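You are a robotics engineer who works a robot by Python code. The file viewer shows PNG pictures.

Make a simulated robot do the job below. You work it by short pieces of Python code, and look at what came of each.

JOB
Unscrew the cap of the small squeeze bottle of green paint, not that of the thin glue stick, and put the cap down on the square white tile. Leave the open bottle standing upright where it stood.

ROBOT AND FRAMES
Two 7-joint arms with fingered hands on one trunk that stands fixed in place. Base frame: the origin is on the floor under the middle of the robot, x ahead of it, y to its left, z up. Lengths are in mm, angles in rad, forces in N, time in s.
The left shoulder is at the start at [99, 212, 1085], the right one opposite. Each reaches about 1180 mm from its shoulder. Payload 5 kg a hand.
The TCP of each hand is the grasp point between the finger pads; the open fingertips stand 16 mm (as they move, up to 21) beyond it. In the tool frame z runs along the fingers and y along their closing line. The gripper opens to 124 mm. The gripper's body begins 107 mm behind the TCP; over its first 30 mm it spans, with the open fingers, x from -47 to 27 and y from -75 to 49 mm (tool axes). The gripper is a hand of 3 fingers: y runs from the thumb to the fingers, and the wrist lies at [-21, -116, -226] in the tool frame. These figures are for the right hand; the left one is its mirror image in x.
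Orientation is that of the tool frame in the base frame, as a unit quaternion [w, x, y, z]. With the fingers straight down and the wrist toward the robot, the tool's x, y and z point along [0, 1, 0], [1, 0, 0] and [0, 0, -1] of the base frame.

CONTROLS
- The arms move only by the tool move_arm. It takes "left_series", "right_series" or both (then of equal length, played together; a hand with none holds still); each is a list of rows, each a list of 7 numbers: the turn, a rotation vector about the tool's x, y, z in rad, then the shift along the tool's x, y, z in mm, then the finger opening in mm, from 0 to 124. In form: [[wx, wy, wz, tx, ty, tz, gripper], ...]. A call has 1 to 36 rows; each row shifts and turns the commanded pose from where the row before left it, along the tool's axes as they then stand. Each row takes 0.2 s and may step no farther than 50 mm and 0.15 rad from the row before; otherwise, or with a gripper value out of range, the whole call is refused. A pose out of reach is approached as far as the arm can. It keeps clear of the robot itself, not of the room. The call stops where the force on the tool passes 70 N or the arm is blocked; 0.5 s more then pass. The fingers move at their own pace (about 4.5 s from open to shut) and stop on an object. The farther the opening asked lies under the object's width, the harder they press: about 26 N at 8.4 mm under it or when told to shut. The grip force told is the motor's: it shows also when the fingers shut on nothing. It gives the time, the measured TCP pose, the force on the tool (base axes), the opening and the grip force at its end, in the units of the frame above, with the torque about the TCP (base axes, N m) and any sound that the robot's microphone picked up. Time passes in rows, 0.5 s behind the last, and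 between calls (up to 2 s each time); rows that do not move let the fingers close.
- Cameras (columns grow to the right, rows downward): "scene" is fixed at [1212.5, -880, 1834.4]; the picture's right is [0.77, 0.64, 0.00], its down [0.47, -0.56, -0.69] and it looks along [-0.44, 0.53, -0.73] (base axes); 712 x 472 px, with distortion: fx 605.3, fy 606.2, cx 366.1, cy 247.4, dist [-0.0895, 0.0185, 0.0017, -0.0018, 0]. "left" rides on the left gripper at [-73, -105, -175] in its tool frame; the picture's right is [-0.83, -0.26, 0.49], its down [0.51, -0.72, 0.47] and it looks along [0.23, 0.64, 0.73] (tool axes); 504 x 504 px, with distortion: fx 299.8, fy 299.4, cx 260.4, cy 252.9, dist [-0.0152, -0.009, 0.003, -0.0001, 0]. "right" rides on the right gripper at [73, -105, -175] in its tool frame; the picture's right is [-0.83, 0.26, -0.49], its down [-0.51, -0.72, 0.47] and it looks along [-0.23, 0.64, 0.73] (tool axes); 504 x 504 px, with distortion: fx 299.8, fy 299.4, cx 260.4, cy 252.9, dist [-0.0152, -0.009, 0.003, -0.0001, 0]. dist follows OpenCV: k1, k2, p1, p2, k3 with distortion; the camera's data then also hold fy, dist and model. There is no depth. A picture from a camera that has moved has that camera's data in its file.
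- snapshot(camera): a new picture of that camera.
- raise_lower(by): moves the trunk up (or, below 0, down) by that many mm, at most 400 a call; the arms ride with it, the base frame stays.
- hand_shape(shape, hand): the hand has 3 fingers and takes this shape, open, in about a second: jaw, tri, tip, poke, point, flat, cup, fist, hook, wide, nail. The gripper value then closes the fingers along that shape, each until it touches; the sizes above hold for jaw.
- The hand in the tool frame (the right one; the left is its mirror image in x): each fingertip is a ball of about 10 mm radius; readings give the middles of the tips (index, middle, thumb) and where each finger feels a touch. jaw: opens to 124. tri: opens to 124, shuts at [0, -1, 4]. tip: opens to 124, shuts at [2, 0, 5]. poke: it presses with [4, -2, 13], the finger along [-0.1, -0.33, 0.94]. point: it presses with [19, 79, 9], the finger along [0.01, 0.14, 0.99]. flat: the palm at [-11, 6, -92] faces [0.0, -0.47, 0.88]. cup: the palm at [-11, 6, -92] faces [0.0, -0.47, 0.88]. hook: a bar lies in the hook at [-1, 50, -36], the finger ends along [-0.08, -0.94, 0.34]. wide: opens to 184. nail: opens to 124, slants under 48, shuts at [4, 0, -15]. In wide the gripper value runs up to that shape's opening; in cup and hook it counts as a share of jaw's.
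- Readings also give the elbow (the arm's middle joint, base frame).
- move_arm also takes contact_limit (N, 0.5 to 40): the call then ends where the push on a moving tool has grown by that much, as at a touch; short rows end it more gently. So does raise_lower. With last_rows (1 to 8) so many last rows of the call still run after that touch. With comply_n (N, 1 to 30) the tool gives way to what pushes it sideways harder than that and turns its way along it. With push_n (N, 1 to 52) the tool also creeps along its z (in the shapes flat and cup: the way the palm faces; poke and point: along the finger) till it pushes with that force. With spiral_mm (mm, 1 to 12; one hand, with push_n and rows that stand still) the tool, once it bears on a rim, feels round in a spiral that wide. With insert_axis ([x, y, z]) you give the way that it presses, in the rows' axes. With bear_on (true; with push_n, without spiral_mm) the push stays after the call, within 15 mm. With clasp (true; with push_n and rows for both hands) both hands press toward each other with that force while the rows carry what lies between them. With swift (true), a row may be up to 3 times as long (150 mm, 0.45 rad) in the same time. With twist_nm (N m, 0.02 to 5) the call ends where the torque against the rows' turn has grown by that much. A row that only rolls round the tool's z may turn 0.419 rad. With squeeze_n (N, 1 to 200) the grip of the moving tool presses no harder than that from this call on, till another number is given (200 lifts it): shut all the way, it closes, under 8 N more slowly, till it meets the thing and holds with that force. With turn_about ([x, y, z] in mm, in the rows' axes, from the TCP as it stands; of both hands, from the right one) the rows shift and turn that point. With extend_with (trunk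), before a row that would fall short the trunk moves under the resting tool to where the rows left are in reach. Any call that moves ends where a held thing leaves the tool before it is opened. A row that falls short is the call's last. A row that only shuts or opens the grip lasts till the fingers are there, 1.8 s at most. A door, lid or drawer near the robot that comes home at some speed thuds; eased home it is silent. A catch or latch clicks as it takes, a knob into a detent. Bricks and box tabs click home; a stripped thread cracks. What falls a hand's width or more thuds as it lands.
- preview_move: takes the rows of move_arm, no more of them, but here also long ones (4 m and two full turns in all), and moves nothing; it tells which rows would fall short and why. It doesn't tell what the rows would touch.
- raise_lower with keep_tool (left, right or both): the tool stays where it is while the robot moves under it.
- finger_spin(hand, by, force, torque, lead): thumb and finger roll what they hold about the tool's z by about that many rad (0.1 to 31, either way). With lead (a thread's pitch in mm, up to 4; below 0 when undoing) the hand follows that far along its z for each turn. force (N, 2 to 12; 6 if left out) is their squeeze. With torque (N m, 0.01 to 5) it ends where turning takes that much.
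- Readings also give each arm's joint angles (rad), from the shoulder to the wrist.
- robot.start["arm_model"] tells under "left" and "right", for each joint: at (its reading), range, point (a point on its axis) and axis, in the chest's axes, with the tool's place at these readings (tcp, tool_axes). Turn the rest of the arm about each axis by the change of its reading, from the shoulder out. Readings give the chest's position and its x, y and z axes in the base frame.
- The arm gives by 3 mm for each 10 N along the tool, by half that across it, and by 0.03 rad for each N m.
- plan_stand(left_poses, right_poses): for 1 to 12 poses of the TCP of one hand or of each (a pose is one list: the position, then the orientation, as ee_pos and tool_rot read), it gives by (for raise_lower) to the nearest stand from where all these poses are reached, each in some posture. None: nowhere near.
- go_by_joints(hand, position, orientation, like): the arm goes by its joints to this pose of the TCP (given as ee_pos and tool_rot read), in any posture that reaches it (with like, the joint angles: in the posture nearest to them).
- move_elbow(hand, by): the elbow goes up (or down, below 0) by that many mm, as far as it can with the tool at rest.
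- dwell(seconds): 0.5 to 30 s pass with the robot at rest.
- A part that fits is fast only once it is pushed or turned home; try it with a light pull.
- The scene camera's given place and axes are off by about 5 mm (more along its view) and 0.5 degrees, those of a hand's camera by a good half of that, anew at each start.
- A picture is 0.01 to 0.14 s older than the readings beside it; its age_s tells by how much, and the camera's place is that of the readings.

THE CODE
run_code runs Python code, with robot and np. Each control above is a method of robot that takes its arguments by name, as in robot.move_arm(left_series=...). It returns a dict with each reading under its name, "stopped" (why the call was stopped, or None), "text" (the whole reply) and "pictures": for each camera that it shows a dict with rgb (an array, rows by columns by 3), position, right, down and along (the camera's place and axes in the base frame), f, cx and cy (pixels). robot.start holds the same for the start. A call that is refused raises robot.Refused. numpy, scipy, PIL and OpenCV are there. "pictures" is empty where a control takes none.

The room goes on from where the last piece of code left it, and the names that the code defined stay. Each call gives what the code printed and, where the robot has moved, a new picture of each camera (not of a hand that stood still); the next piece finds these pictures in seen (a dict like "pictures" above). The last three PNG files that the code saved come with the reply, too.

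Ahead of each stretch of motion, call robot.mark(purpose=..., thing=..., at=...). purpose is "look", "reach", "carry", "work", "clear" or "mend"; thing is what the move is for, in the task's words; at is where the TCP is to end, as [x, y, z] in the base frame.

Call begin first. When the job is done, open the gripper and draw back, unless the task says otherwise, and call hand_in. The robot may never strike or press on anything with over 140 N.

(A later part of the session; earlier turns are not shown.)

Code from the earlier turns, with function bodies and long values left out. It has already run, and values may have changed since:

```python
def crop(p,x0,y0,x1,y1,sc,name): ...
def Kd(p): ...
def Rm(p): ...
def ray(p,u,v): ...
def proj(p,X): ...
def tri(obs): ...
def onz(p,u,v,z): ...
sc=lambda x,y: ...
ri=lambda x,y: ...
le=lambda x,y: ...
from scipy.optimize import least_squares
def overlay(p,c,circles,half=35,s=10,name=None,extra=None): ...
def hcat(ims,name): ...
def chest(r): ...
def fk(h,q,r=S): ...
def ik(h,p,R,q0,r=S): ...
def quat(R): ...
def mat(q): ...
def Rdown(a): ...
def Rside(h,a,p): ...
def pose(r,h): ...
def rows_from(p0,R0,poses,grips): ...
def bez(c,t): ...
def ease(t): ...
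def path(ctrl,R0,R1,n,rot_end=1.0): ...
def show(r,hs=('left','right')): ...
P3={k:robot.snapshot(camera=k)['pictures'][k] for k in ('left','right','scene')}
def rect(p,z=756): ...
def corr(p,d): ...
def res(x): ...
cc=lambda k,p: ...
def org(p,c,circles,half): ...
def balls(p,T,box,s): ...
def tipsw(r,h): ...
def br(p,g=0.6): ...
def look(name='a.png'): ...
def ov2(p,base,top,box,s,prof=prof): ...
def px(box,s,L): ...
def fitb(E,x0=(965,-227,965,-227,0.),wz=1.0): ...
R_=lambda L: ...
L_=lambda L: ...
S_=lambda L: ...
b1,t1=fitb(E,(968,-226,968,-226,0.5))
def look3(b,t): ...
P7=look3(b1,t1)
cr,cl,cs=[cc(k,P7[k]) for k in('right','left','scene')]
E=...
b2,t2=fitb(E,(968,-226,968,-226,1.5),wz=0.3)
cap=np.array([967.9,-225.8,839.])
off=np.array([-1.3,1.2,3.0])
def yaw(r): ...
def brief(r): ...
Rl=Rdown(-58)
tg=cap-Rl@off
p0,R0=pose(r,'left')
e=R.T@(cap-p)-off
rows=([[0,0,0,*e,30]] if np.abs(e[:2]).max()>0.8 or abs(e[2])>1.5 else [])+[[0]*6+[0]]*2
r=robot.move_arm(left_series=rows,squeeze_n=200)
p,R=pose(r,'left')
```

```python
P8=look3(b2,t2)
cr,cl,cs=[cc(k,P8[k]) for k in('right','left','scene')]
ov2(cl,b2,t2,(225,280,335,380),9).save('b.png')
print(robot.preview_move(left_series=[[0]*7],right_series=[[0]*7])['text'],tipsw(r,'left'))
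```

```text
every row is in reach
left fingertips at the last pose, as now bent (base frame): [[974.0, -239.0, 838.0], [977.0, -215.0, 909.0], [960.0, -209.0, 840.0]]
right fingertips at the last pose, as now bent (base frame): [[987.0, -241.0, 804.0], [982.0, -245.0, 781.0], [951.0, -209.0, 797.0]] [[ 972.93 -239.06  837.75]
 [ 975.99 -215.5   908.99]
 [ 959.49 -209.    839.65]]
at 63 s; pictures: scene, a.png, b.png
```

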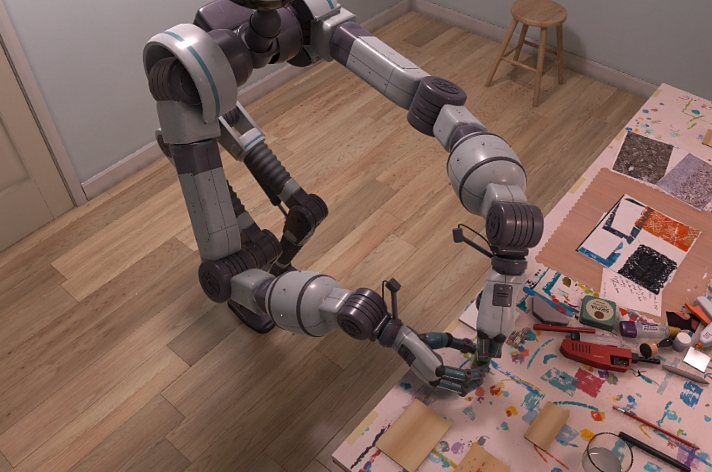

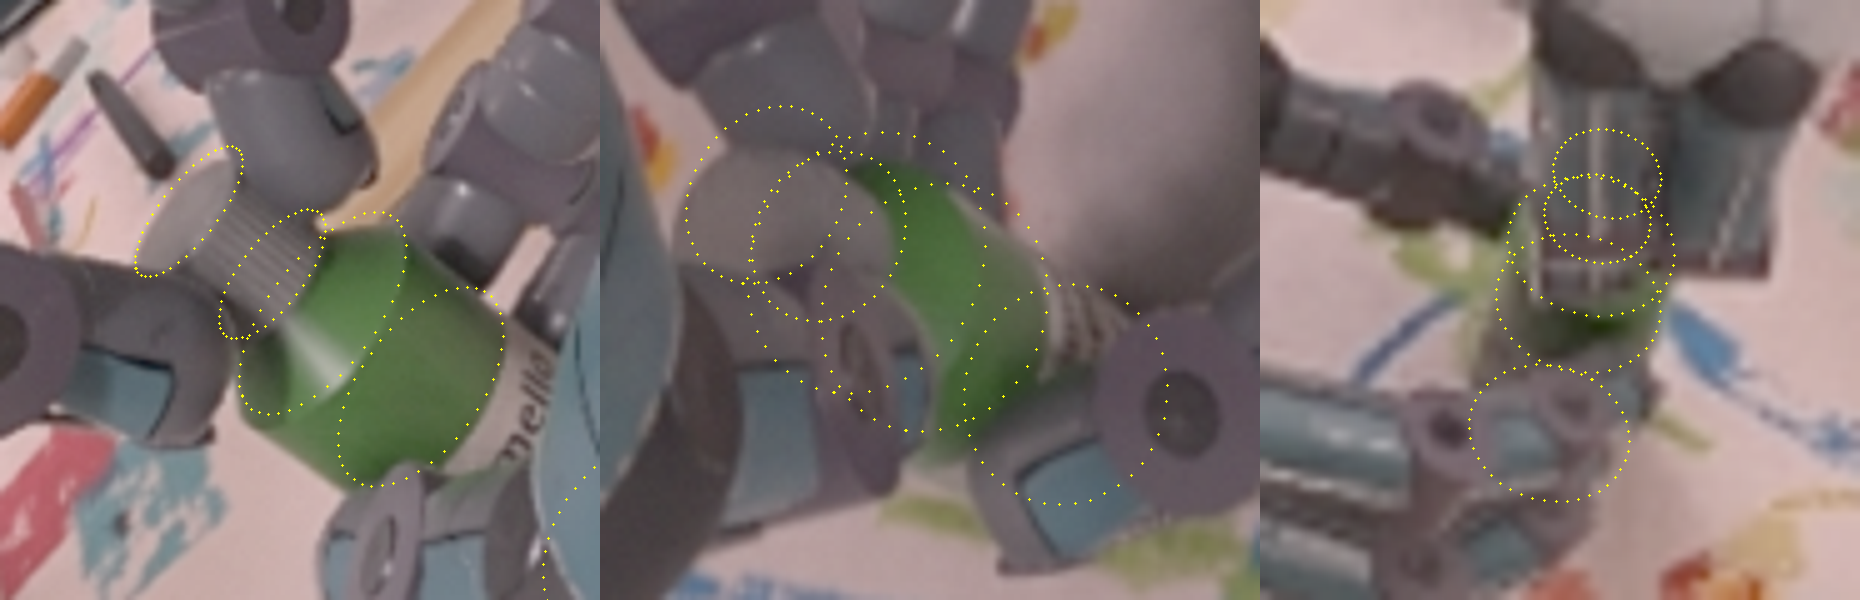

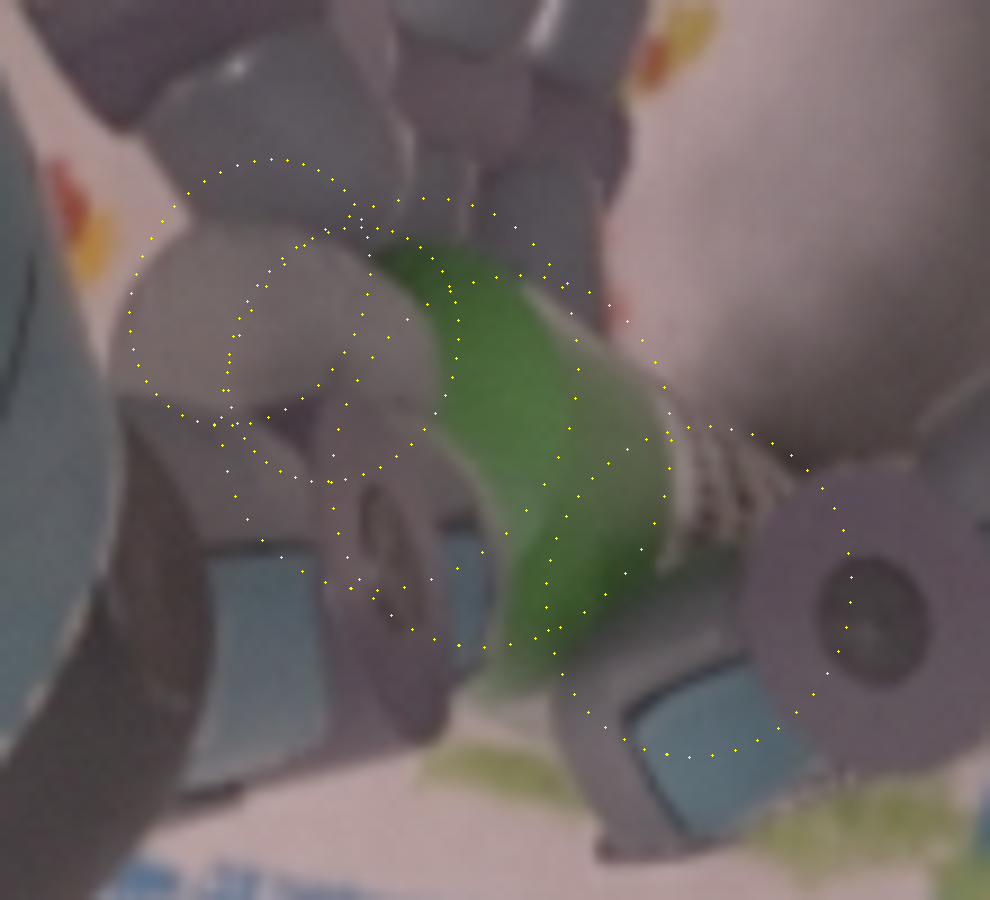

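```python
X=onz(cl,*L_([(228,352)])[0],846.3);p,R=pose(r,'left');print(X,R.T@(X-p))
robot.mark(purpose='work',thing='cap of the green paint bottle',at=r['left_ee_pos'])
rows=[[0,0,-w,0.15,0,-0.03,0] for w in (0.04,0.06,0.07,0.07,0.07,0.07)]
r=robot.move_arm(left_series=rows,turn_about=[2.5,-1.5,0],twist_nm=0.15);brief(r)
P9=look3(b2,t2)
hcat([ov2(Q['right'],b1,t1,(180,245,300,365),8,[]) for Q in(P8,P9)],'b.png')
```

```text
[ 968.3  -220.96  846.3 ] [ 3.14 -2.77 -3.33]
left [971.2, -224.8, 843.6] F [-2.4, -1.7, 0.3] T [0.0, 0.02, -0.01] w 11.7 g 0.1 
   tips [[-4.0, 5.2, 1.8], [12.2, -2.5, -71.4], [-1.4, -9.0, 1.0]] touch None
right [966.4, -229.4, 798.6] F [1.4, 2.4, 2.1] T [-0.06, 0.05, 0.0] w 25.5 g 20.1 
   tips [[8.8, 21.7, 4.5], [-15.9, 22.4, 4.8], [0.7, -24.1, 4.3]] touch [[9.1, 15.1, 5.5], [-15.9, 15.3, 7.1], [1.1, -17.5, 6.1]]
yaw -36.0 stopped None {'time': 64.9, "left joints allow a turn about the tool's z of": [0.698, -1.222]}
at 65 s; pictures: scene, left, a.png, b.png
```

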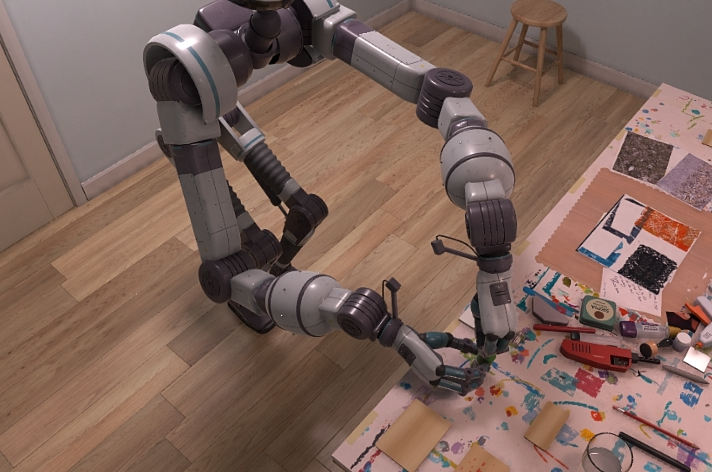

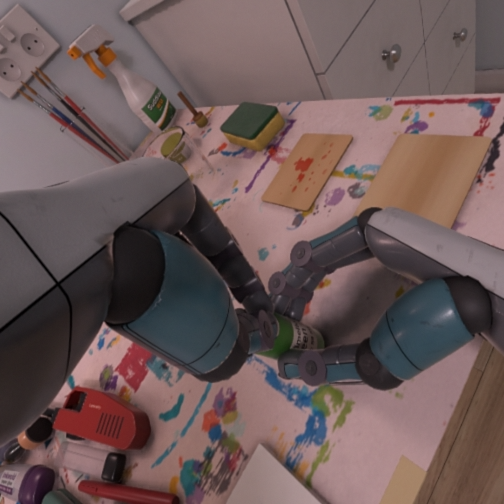

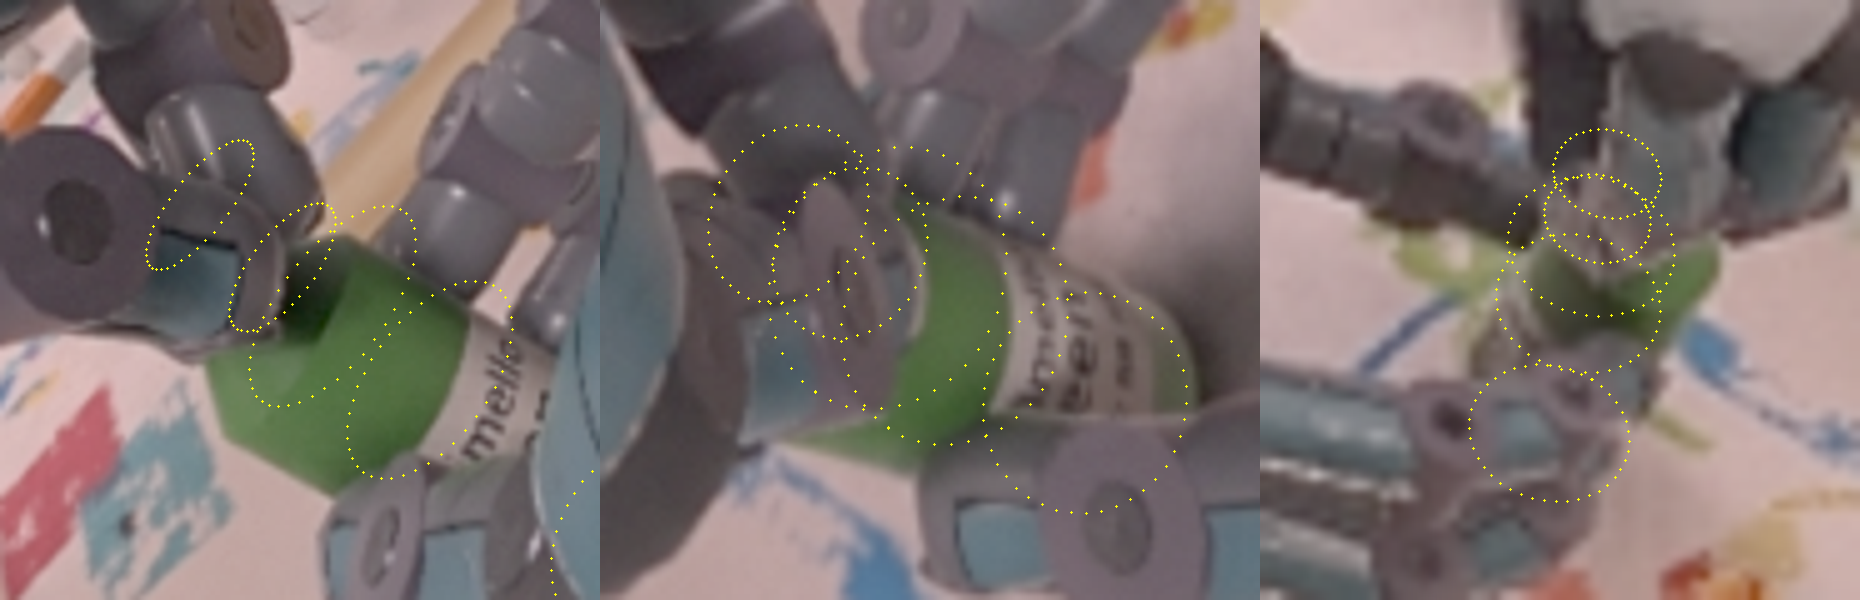

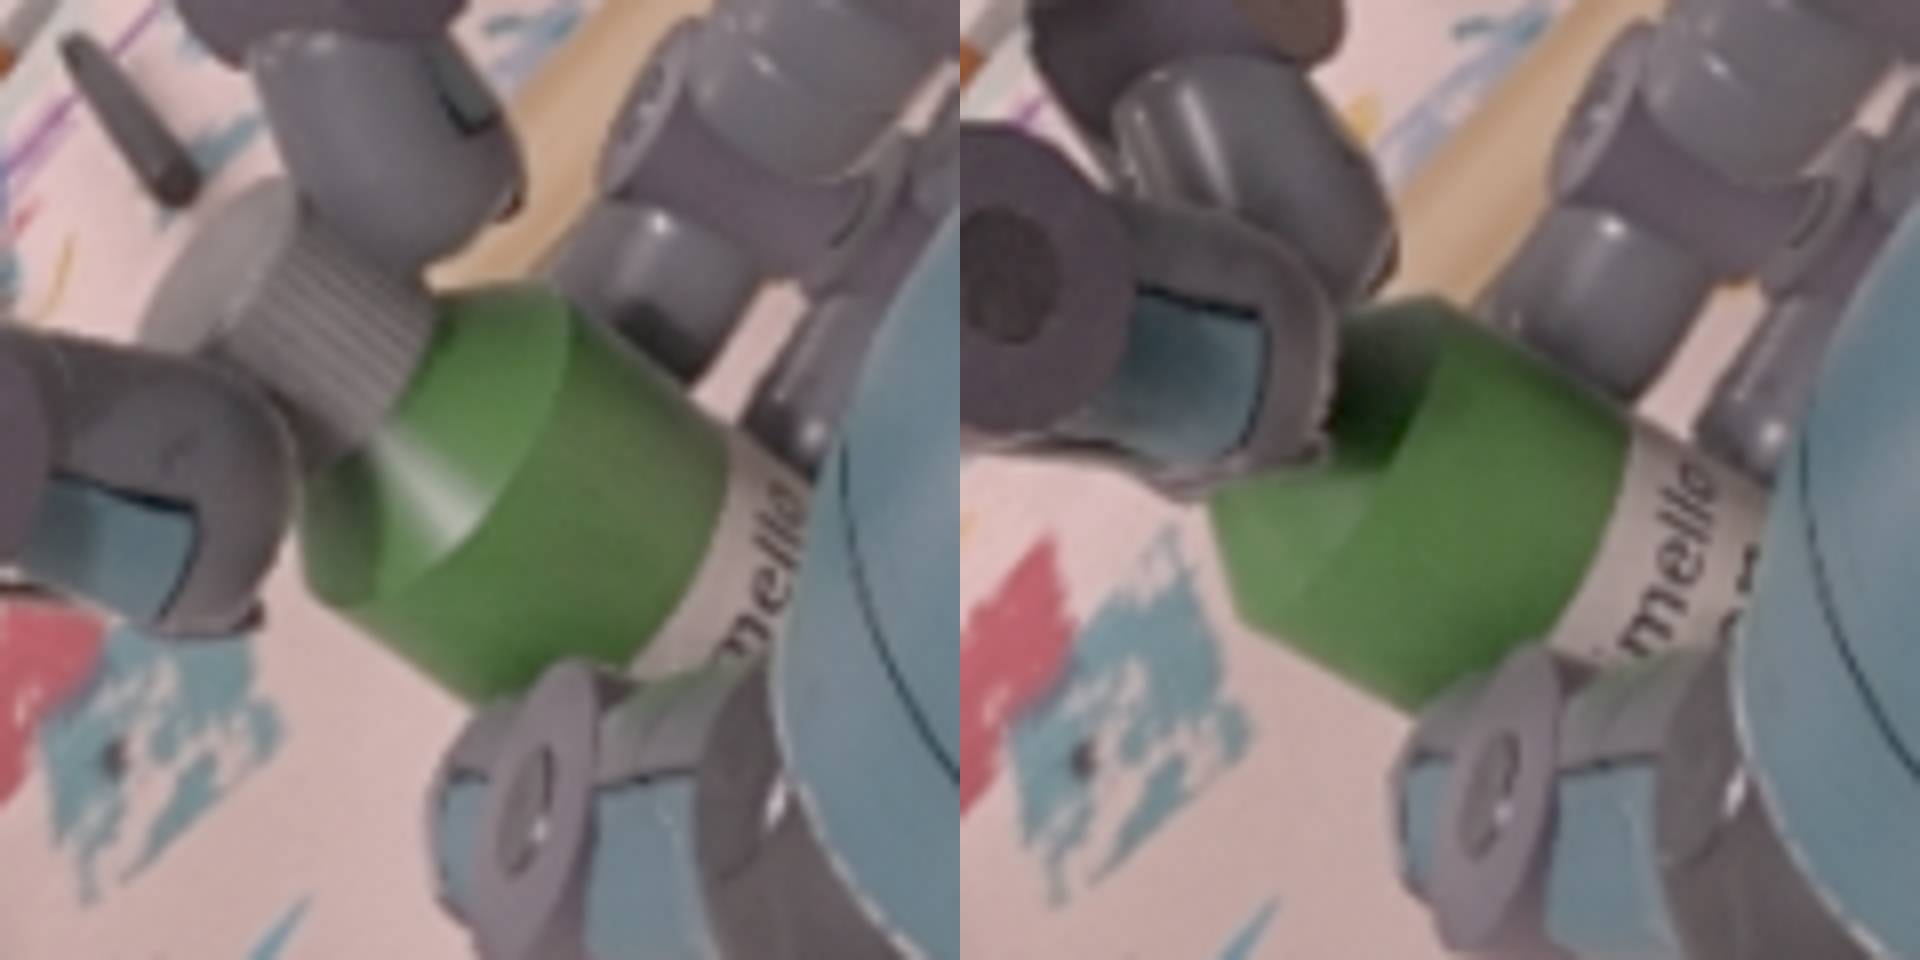

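```python
p0,R0=pose(r,'left');Rl=Rdown(-52);H=np.array([965.,-228.,878.])
robot.mark(purpose='mend',thing='cap of the green paint bottle',at=H.tolist())
rows=rows_from(p0,R0,path([p0,p0-8*R0[:,0]+[0,0,8],H],R0,Rl,5),[14,18,24,30,36])
r=robot.move_arm(left_series=rows)
r=robot.hand_shape(shape='tri',hand='left');brief(r)
P10={k:robot.snapshot(camera=k)['pictures'][k] for k in ('left','right','scene')}
cr,cl,cs=[cc(k,P10[k]) for k in('right','left','scene')]
ov2(cr,b1,t1,(170,245,300,365),8,[]).save('a.png')
ov2(cl,b1,t1,(225,290,345,390),8,[]).save('b.png')
ov2(cs,b1,t1,(450,330,510,390),14,[]).save('c.png')
```

```text
left [964.3, -228.3, 876.6] F [0.1, -0.8, -0.9] T [0.0, 0.02, -0.02] w 115.7 g 0.1 
   tips [[-10.8, 69.3, 4.9], [14.0, 64.7, 4.9], [0.0, -72.0, 2.9]] touch None
right [965.5, -229.6, 798.8] F [-1.3, 0.7, 2.6] T [0.04, 0.03, 0.04] w 23.6 g 20.0 
   tips [[9.2, 21.3, 3.9], [-15.6, 22.2, 4.8], [-0.1, -23.0, 4.2]] touch [[9.3, 15.0, 5.9], [-15.4, 15.0, 6.8], [0.0, -16.6, 7.4]]
yaw -52.2 stopped None {'time': 67.3}
at 67 s; pictures: scene, left, a.png, b.png, c.png
```

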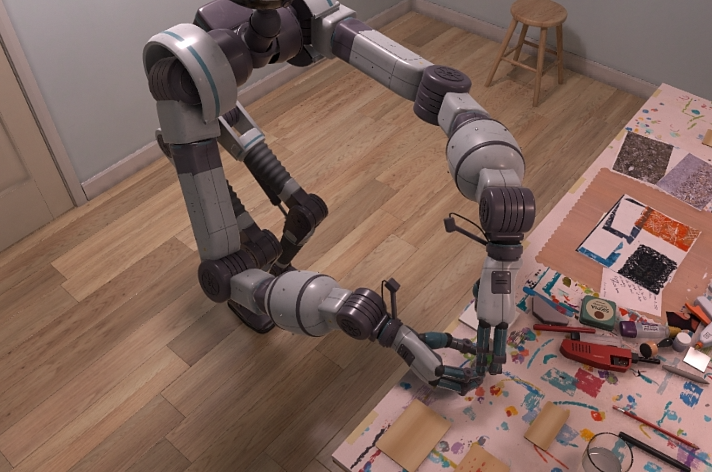

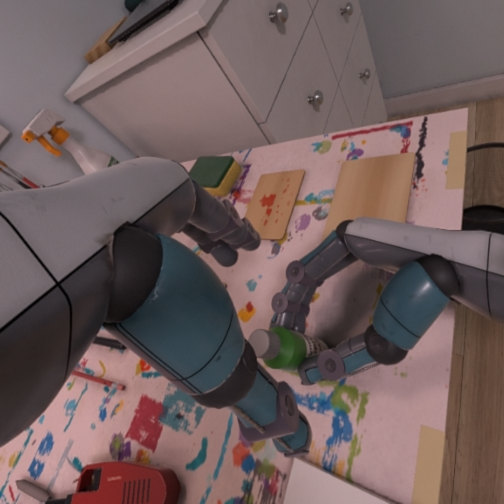

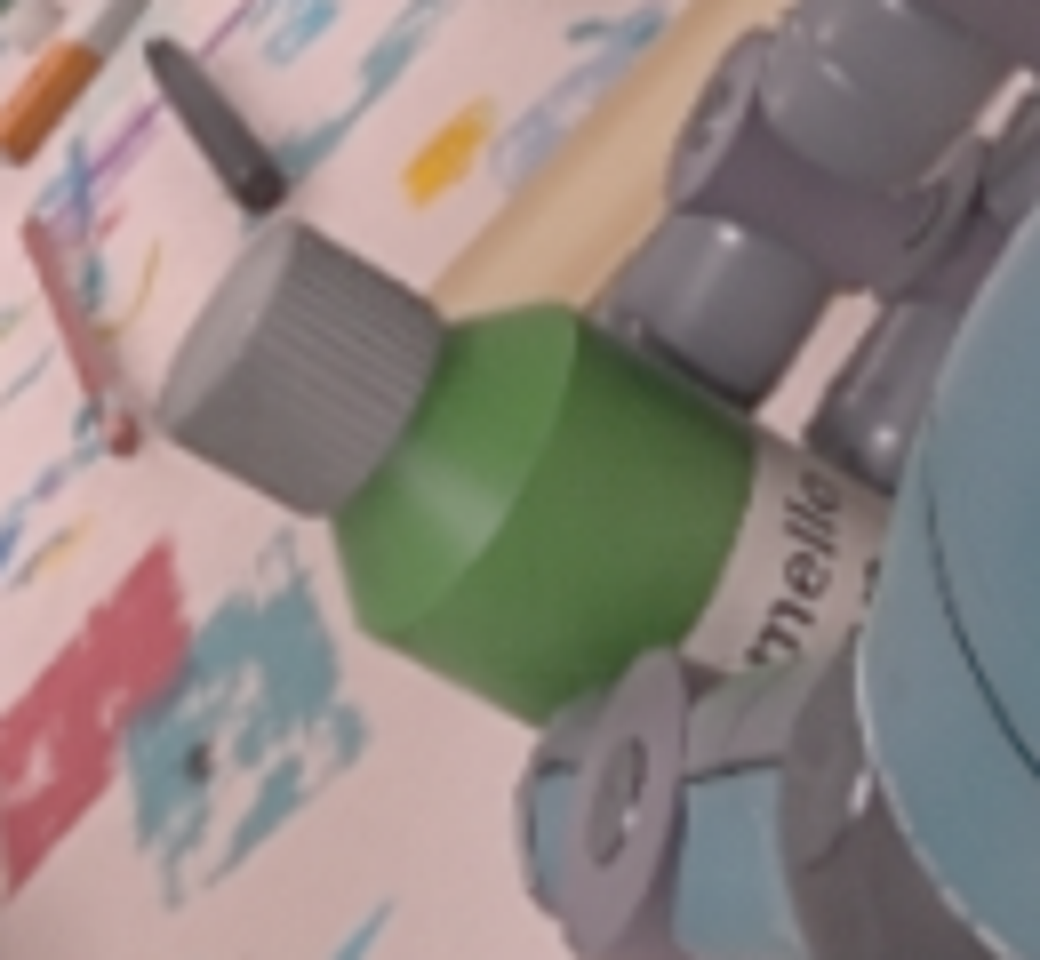

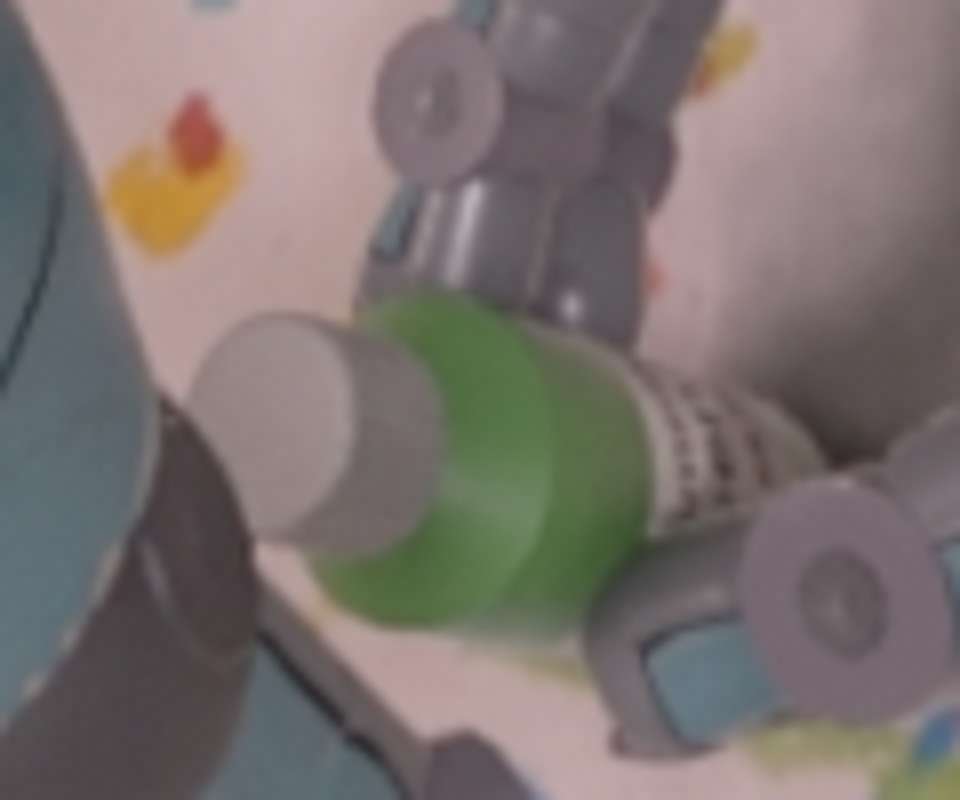

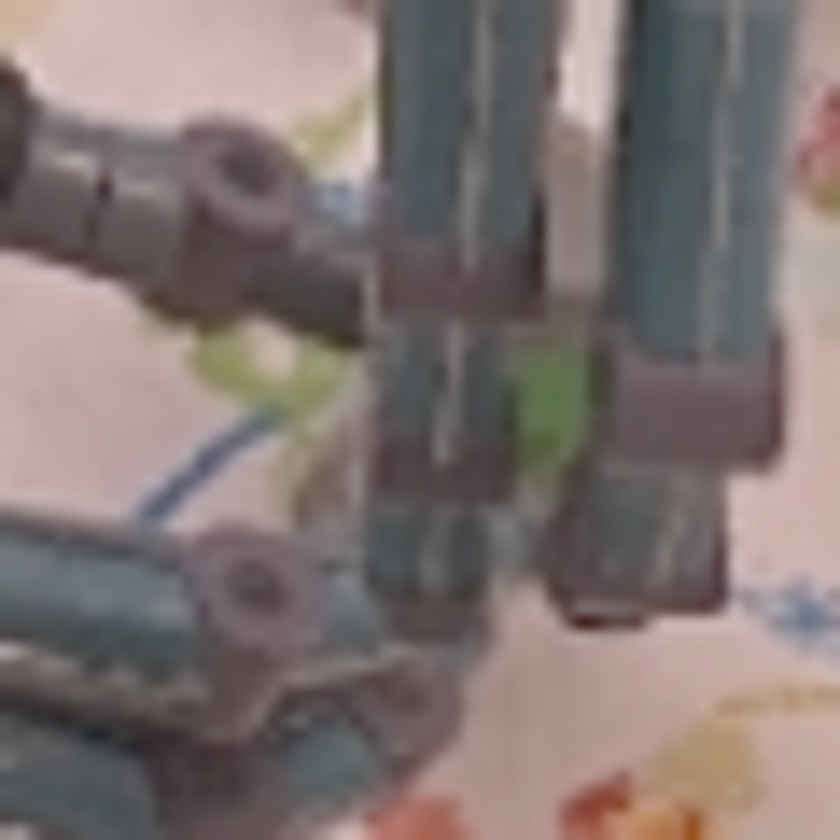

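```python
R2=lambda L:px((170,245),8,L);L2=lambda L:px((225,290),8,L)
E=[(cr,0,R2([(295,220),(157,418),(190,335),(245,255),(275,305),(215,400)])),(cr,'csil',R2([(350,250),(420,297),(220,470),(280,503)])),(cr,1,R2([(445,330),(415,415),(365,485),(320,518)])),(cr,2,R2([(565,305),(570,370),(490,540),(420,615),(365,632)])),
(cr,3,R2([(755,440),(740,530),(690,630)])),(cr,'sil',R2([(760,425),(810,457),(440,675),(520,720)])),
(cl,0,L2([(190,400),(225,335),(285,312),(355,420),(320,505),(265,535)])),(cl,1,L2([(445,440),(415,520),(350,560)])),(cl,2,L2([(552,440),(520,565),(430,293),(400,627)])),(cl,'sil',L2([(580,335),(700,380),(540,642)])),(cl,4,L2([(820,450),(785,412)])),(cl,3,L2([(652,460),(630,385)]))]
b3,t3=fitb(E,(962,-232,978,-214,2.5),wz=0.3)
print('tilt',np.degrees(np.arctan(np.linalg.norm((t3-b3)[:2])/92.2)))
hcat([ov2(cr,b3,t3,(170,245,300,365),5),ov2(cl,b3,t3,(225,290,345,390),6),ov2(cs,b3,t3,(450,330,510,390),9)],'a.png')
```

```text
[ 963.75 -227.24  972.47 -215.17    4.61] [ 0.1  0.   0.1  0.2  0.6  0.8  0.  -0.3  0.6  0.5  0.1  0.3  0.2  0.2  0.3  0.1  0.1  0.1  0.5  0.2  0.4  0.5 -0.2 -0.3  0.6  0.7  0.2  0.3  0.4  0.1  0.5
  0.7  0.3  0.7  0.   0.1  0.1  0.7  0.5  0.9  0.2 -1.1  0.5  0.1  0.   0.6  0.4]
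tilt 9.171582217738486
at 67 s; pictures: a.png
```

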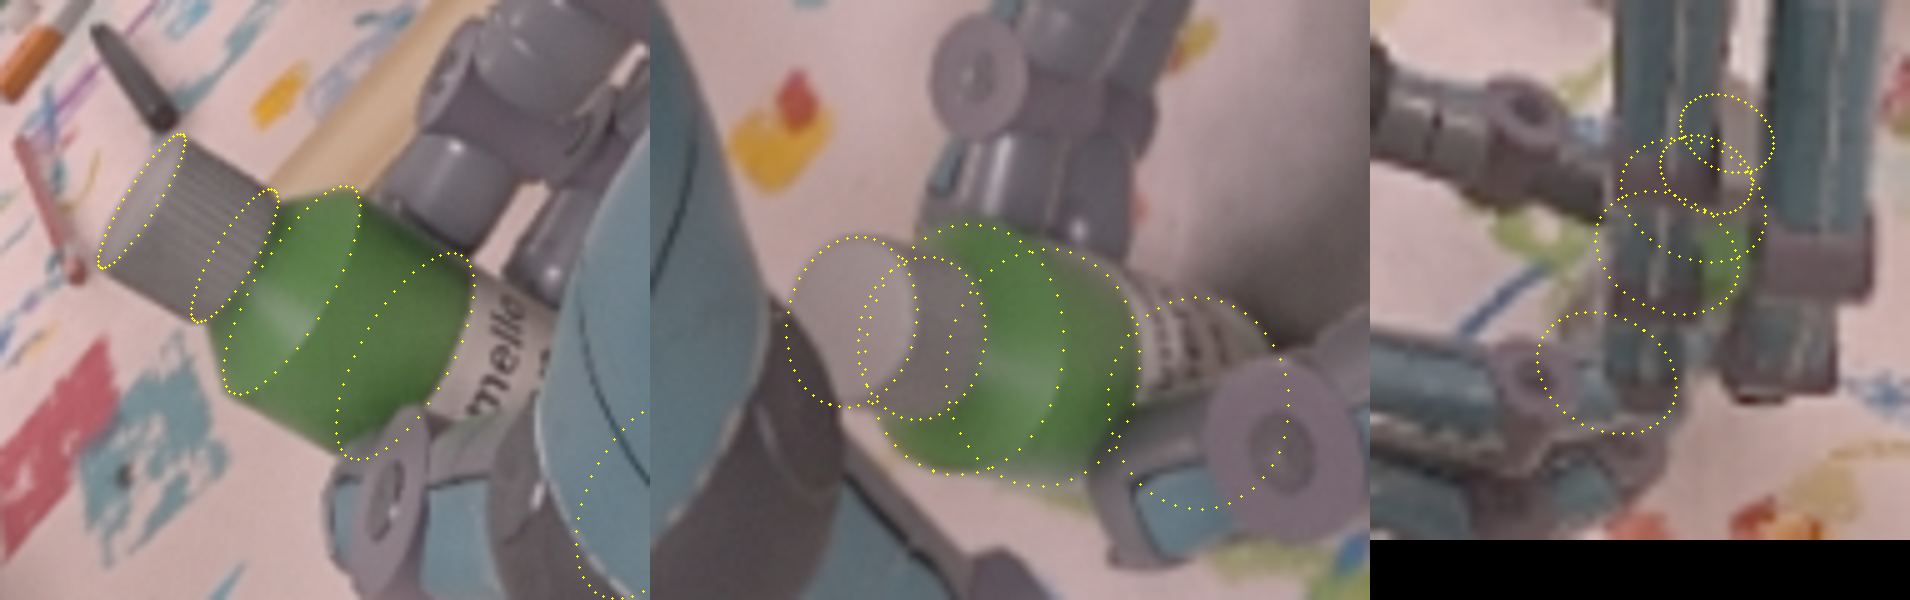

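```python
robot.mark(purpose='mend',thing='small squeeze bottle of green paint',at=[965.5,-229.6,796.])
gr=[38,38,38,38,0,0];gl=[100,95,90,85,48,48]
r=robot.move_arm(right_series=[[0]*6+[g] for g in gr],left_series=[[0]*6+[g] for g in gl],squeeze_n=200);brief(r)
b4,t4=np.array([965.3,-228,752]),np.array([965.3,-228,844.2])
P11={k:robot.snapshot(camera=k)['pictures'][k] for k in ('left','right','scene')}
cr,cl,cs=[cc(k,P11[k]) for k in('right','left','scene')]
ov2(cr,b4,t4,(170,245,300,365),8).save('a.png')
ov2(cl,b4,t4,(225,290,345,390),8).save('b.png')
ov2(cs,b4,t4,(450,330,510,390),14).save('c.png')
```

```text
left [964.5, -228.3, 876.4] F [0.08, -0.1, -0.04] T [0.01, -0.05, -0.01] w 48.2 g 0.1 
   tips [[-12.1, 34.3, 5.1], [11.4, 34.4, 5.5], [-0.2, -34.9, 4.3]] touch None
right [967.4, -229.2, 798.1] F [-0.16, 0.0, 0.34] T [-0.02, 0.03, 0.03] w 28.7 g 25.9 
   tips [[8.4, 23.8, 4.6], [-14.3, 23.9, 4.1], [-0.6, -24.0, 2.7]] touch [[8.1, 17.5, 2.1], [-15.5, 17.2, 6.5], [-0.7, -16.8, 2.8]]
yaw -52.1 stopped None {'time': 71.5, "left joints allow a turn about the tool's z of": [0.349, -1.571], "right joints allow a turn about the tool's z of": [2.618, -5.76]}
at 72 s; pictures: scene, right, left, a.png, b.png, c.png
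```

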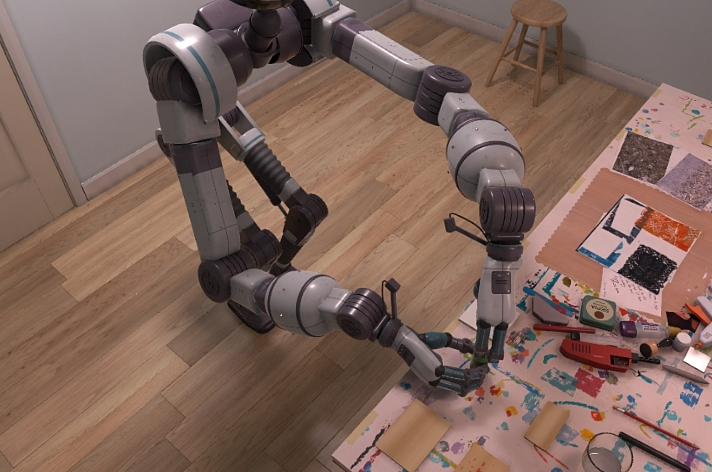

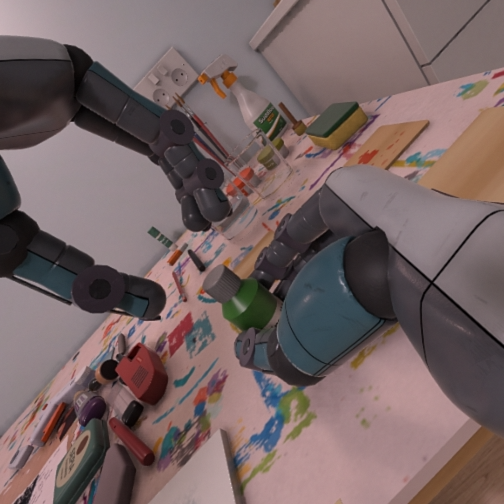

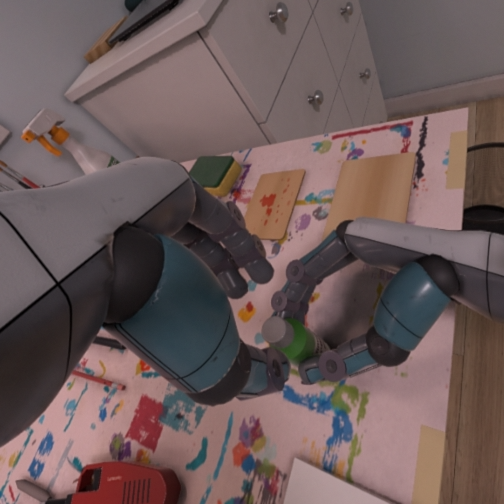

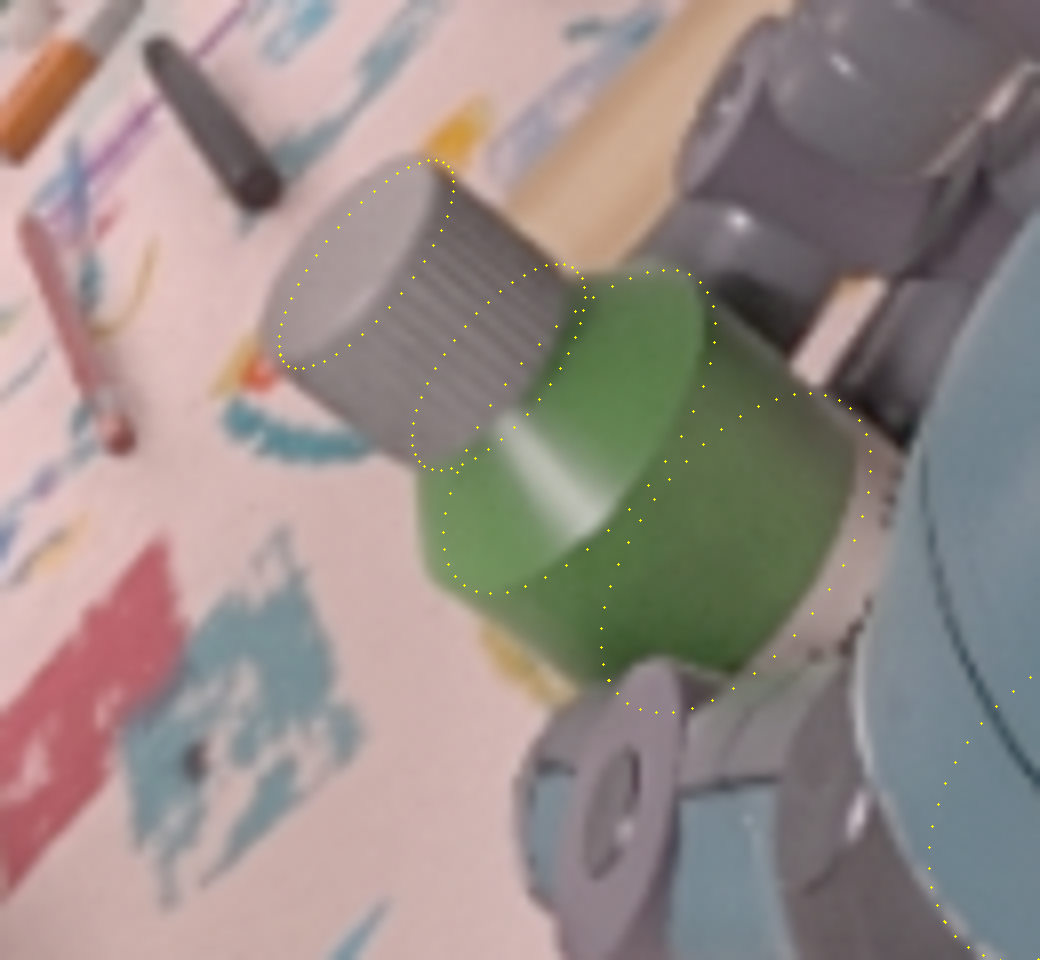

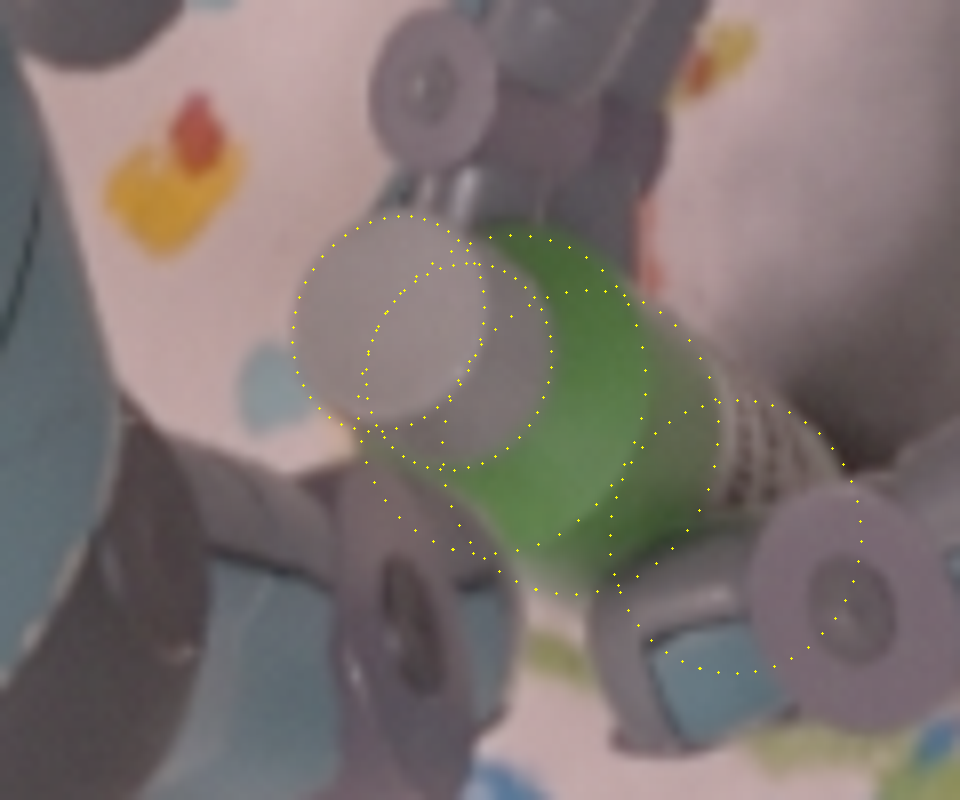

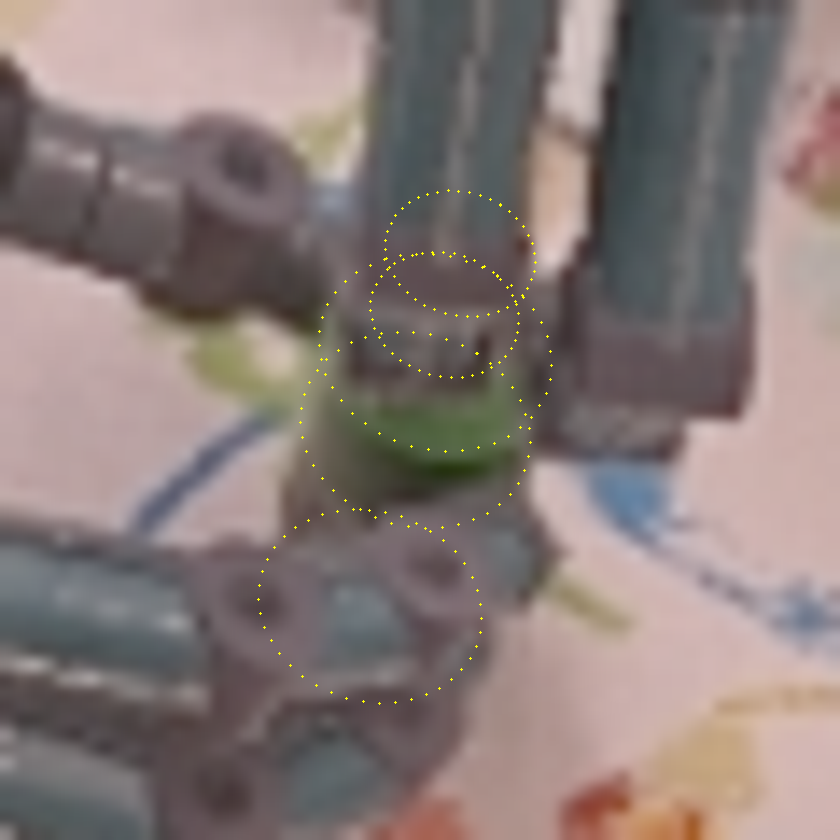

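```python
X,e=tri([(cr,*R2([(349,258)])[0]),(cl,*L2([(386,319)])[0])]);print(X,e)
cap=np.array([X[0],X[1],837.5]);off=np.array([-0.3,2.0,4.5])
b4,t4=np.r_[X[:2],752.5],np.r_[X[:2],844.7]
Rl=Rdown(-56);tg=cap-Rl@off
p0,R0=pose(r,'left')
rows=rows_from(p0,R0,path([p0,tg],R0,Rl,5),[45,41,37,33,30])
robot.mark(purpose='reach',thing='cap of the green paint bottle',at=tg.tolist())
r=robot.move_arm(left_series=rows)
p,R=pose(r,'left');e=R.T@(cap-p)-off;print('err',e,r['left_fingertips'])
rows=([[0,0,0,*e,27]] if np.abs(e[:2]).max()>1.0 or abs(e[2])>1.2 else [])+[[0]*6+[0]]*2
r=robot.move_arm(left_series=rows,squeeze_n=200);brief(r)
p,R=pose(r,'left');print(R.T@(cap-p))
P12=look3(b4,t4)
```

```text
[ 964.33 -227.78  845.96] [array([ 0.1, -0.2]), array([0. , 0.2])]
err [-0.84  1.23  2.18] [[-12.2, 24.7, 5.0], [12.9, 24.9, 4.5], [-0.2, -24.9, 2.5]]
left [963.7, -227.4, 840.3] F [-0.72, -0.27, 0.31] T [-0.03, -0.01, 0.0] w 14.0 g 18.0 
   tips [[-12.3, 10.0, 4.6], [12.0, 19.8, 4.1], [-1.3, -12.9, 1.4]] touch [[-5.4, 7.7, 3.6], [10.4, 13.7, 4.5], [2.0, -6.0, 1.7]]
right [967.7, -229.0, 798.0] F [0.91, 0.28, 0.25] T [0.02, 0.04, -0.03] w 28.6 g 26.4 
   tips [[8.4, 23.8, 4.6], [-15.2, 23.9, 4.5], [1.4, -23.8, 2.9]] touch [[7.6, 19.0, 1.7], [-13.8, 17.0, 6.6], [0.7, -17.5, 3.1]]
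yaw -56.3 stopped None {'time': 75.3, "left joints allow a turn about the tool's z of": [0.349, -1.745]}
[0.31 0.69 2.8 ]
at 75 s; pictures: scene, left, a.png
```

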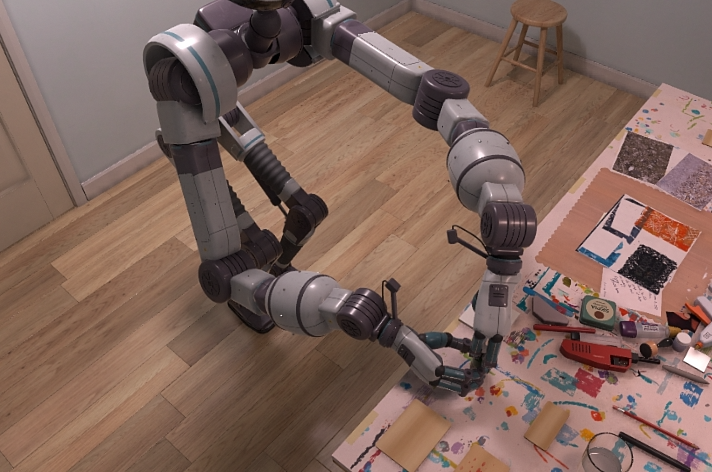

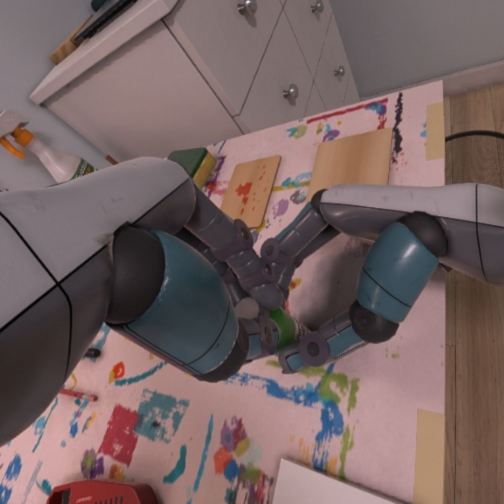

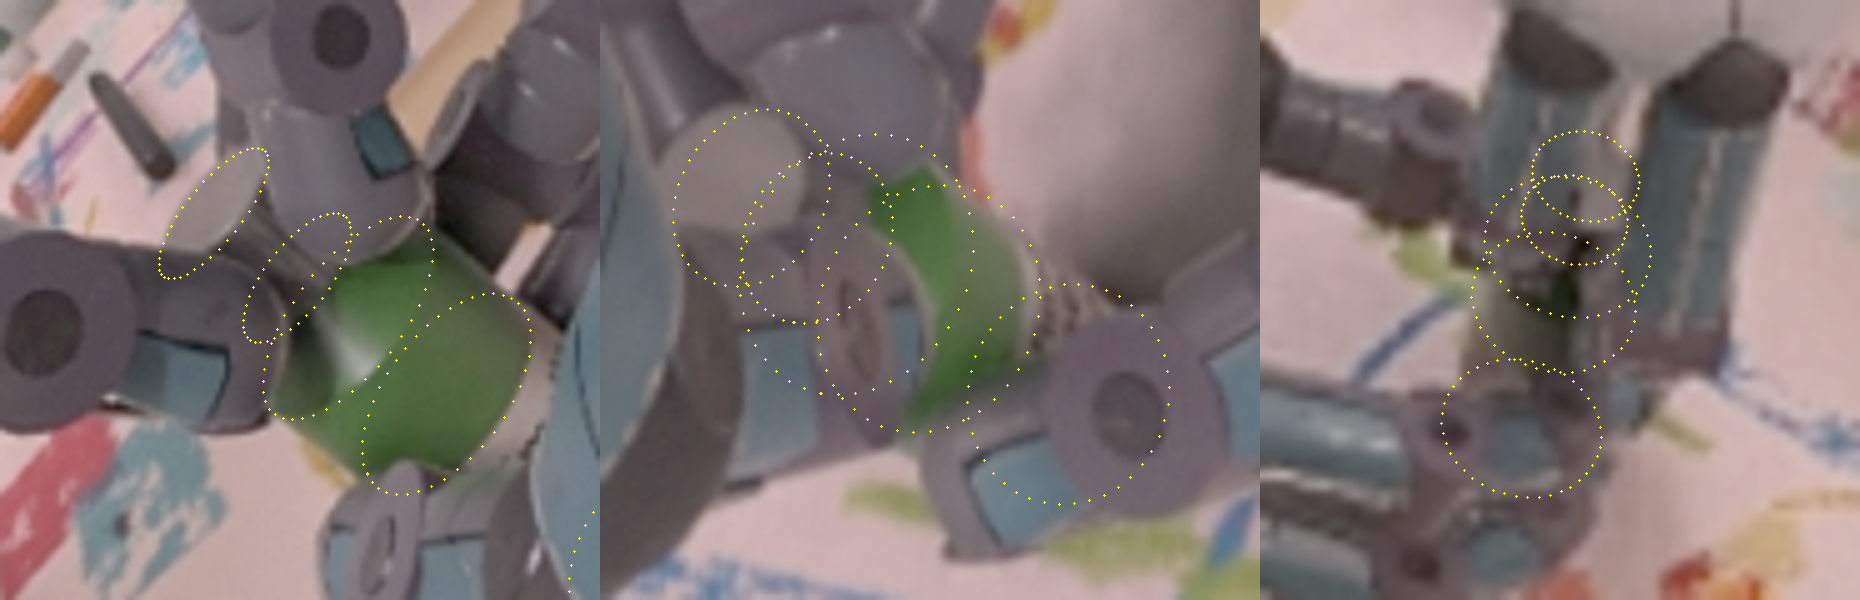

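```python
def capc(r):
    T=np.array([t for t in r['left_touch'] if t is not None])[:,:2];F=np.array([f for f,t in zip(r['left_fingertips'],r['left_touch']) if t is not None])[:,:2]
    s=least_squares(lambda c:np.r_[np.linalg.norm(T-c,axis=1)-10.5,np.linalg.norm(F-c,axis=1)-17.5],[2,2]);return s.x
c=capc(r);print(c)
robot.mark(purpose='work',thing='cap of the green paint bottle',at=r['left_ee_pos'])
rows=[[0,0,-w,0,0,-0.03,0] for w in (0.04,0.06,0.08,0.08,0.08,0.08,0.08)]
r=robot.move_arm(left_series=rows,turn_about=[4.5,4.0,0],twist_nm=0.6);brief(r)
P13=look3(b4,t4)
hcat([ov2(Q['right'],b1,t1,(180,245,300,365),8,[]) for Q in(P12,P13)],'b.png')
print(capc(r))
```

```text
[4.43 4.2 ]
left [962.7, -230.0, 839.5] F [-3.2, -1.7, 0.3] T [0.01, -0.04, -0.15] w 11.6 g 25.7 
   tips [[-12.0, 5.8, 2.6], [12.8, 20.2, 3.9], [3.1, -13.3, 2.0]] touch [[-5.7, 5.0, 2.5], [11.0, 15.0, 3.7], [3.9, -5.0, 3.3]]
right [966.5, -229.0, 797.4] F [2.1, 2.1, 1.3] T [-0.07, 0.07, 0.12] w 28.9 g 25.7 
   tips [[8.4, 23.8, 4.6], [-14.5, 23.6, 5.4], [1.4, -23.8, 2.9]] touch [[8.1, 18.5, 2.8], [-14.5, 17.0, 6.1], [0.2, -16.0, 3.1]]
yaw -27.5 stopped None {'time': 77.2, "left joints allow a turn about the tool's z of": [0.873, -1.222]}
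[5.27 4.97]
at 77 s; pictures: scene, left, a.png, b.png
```

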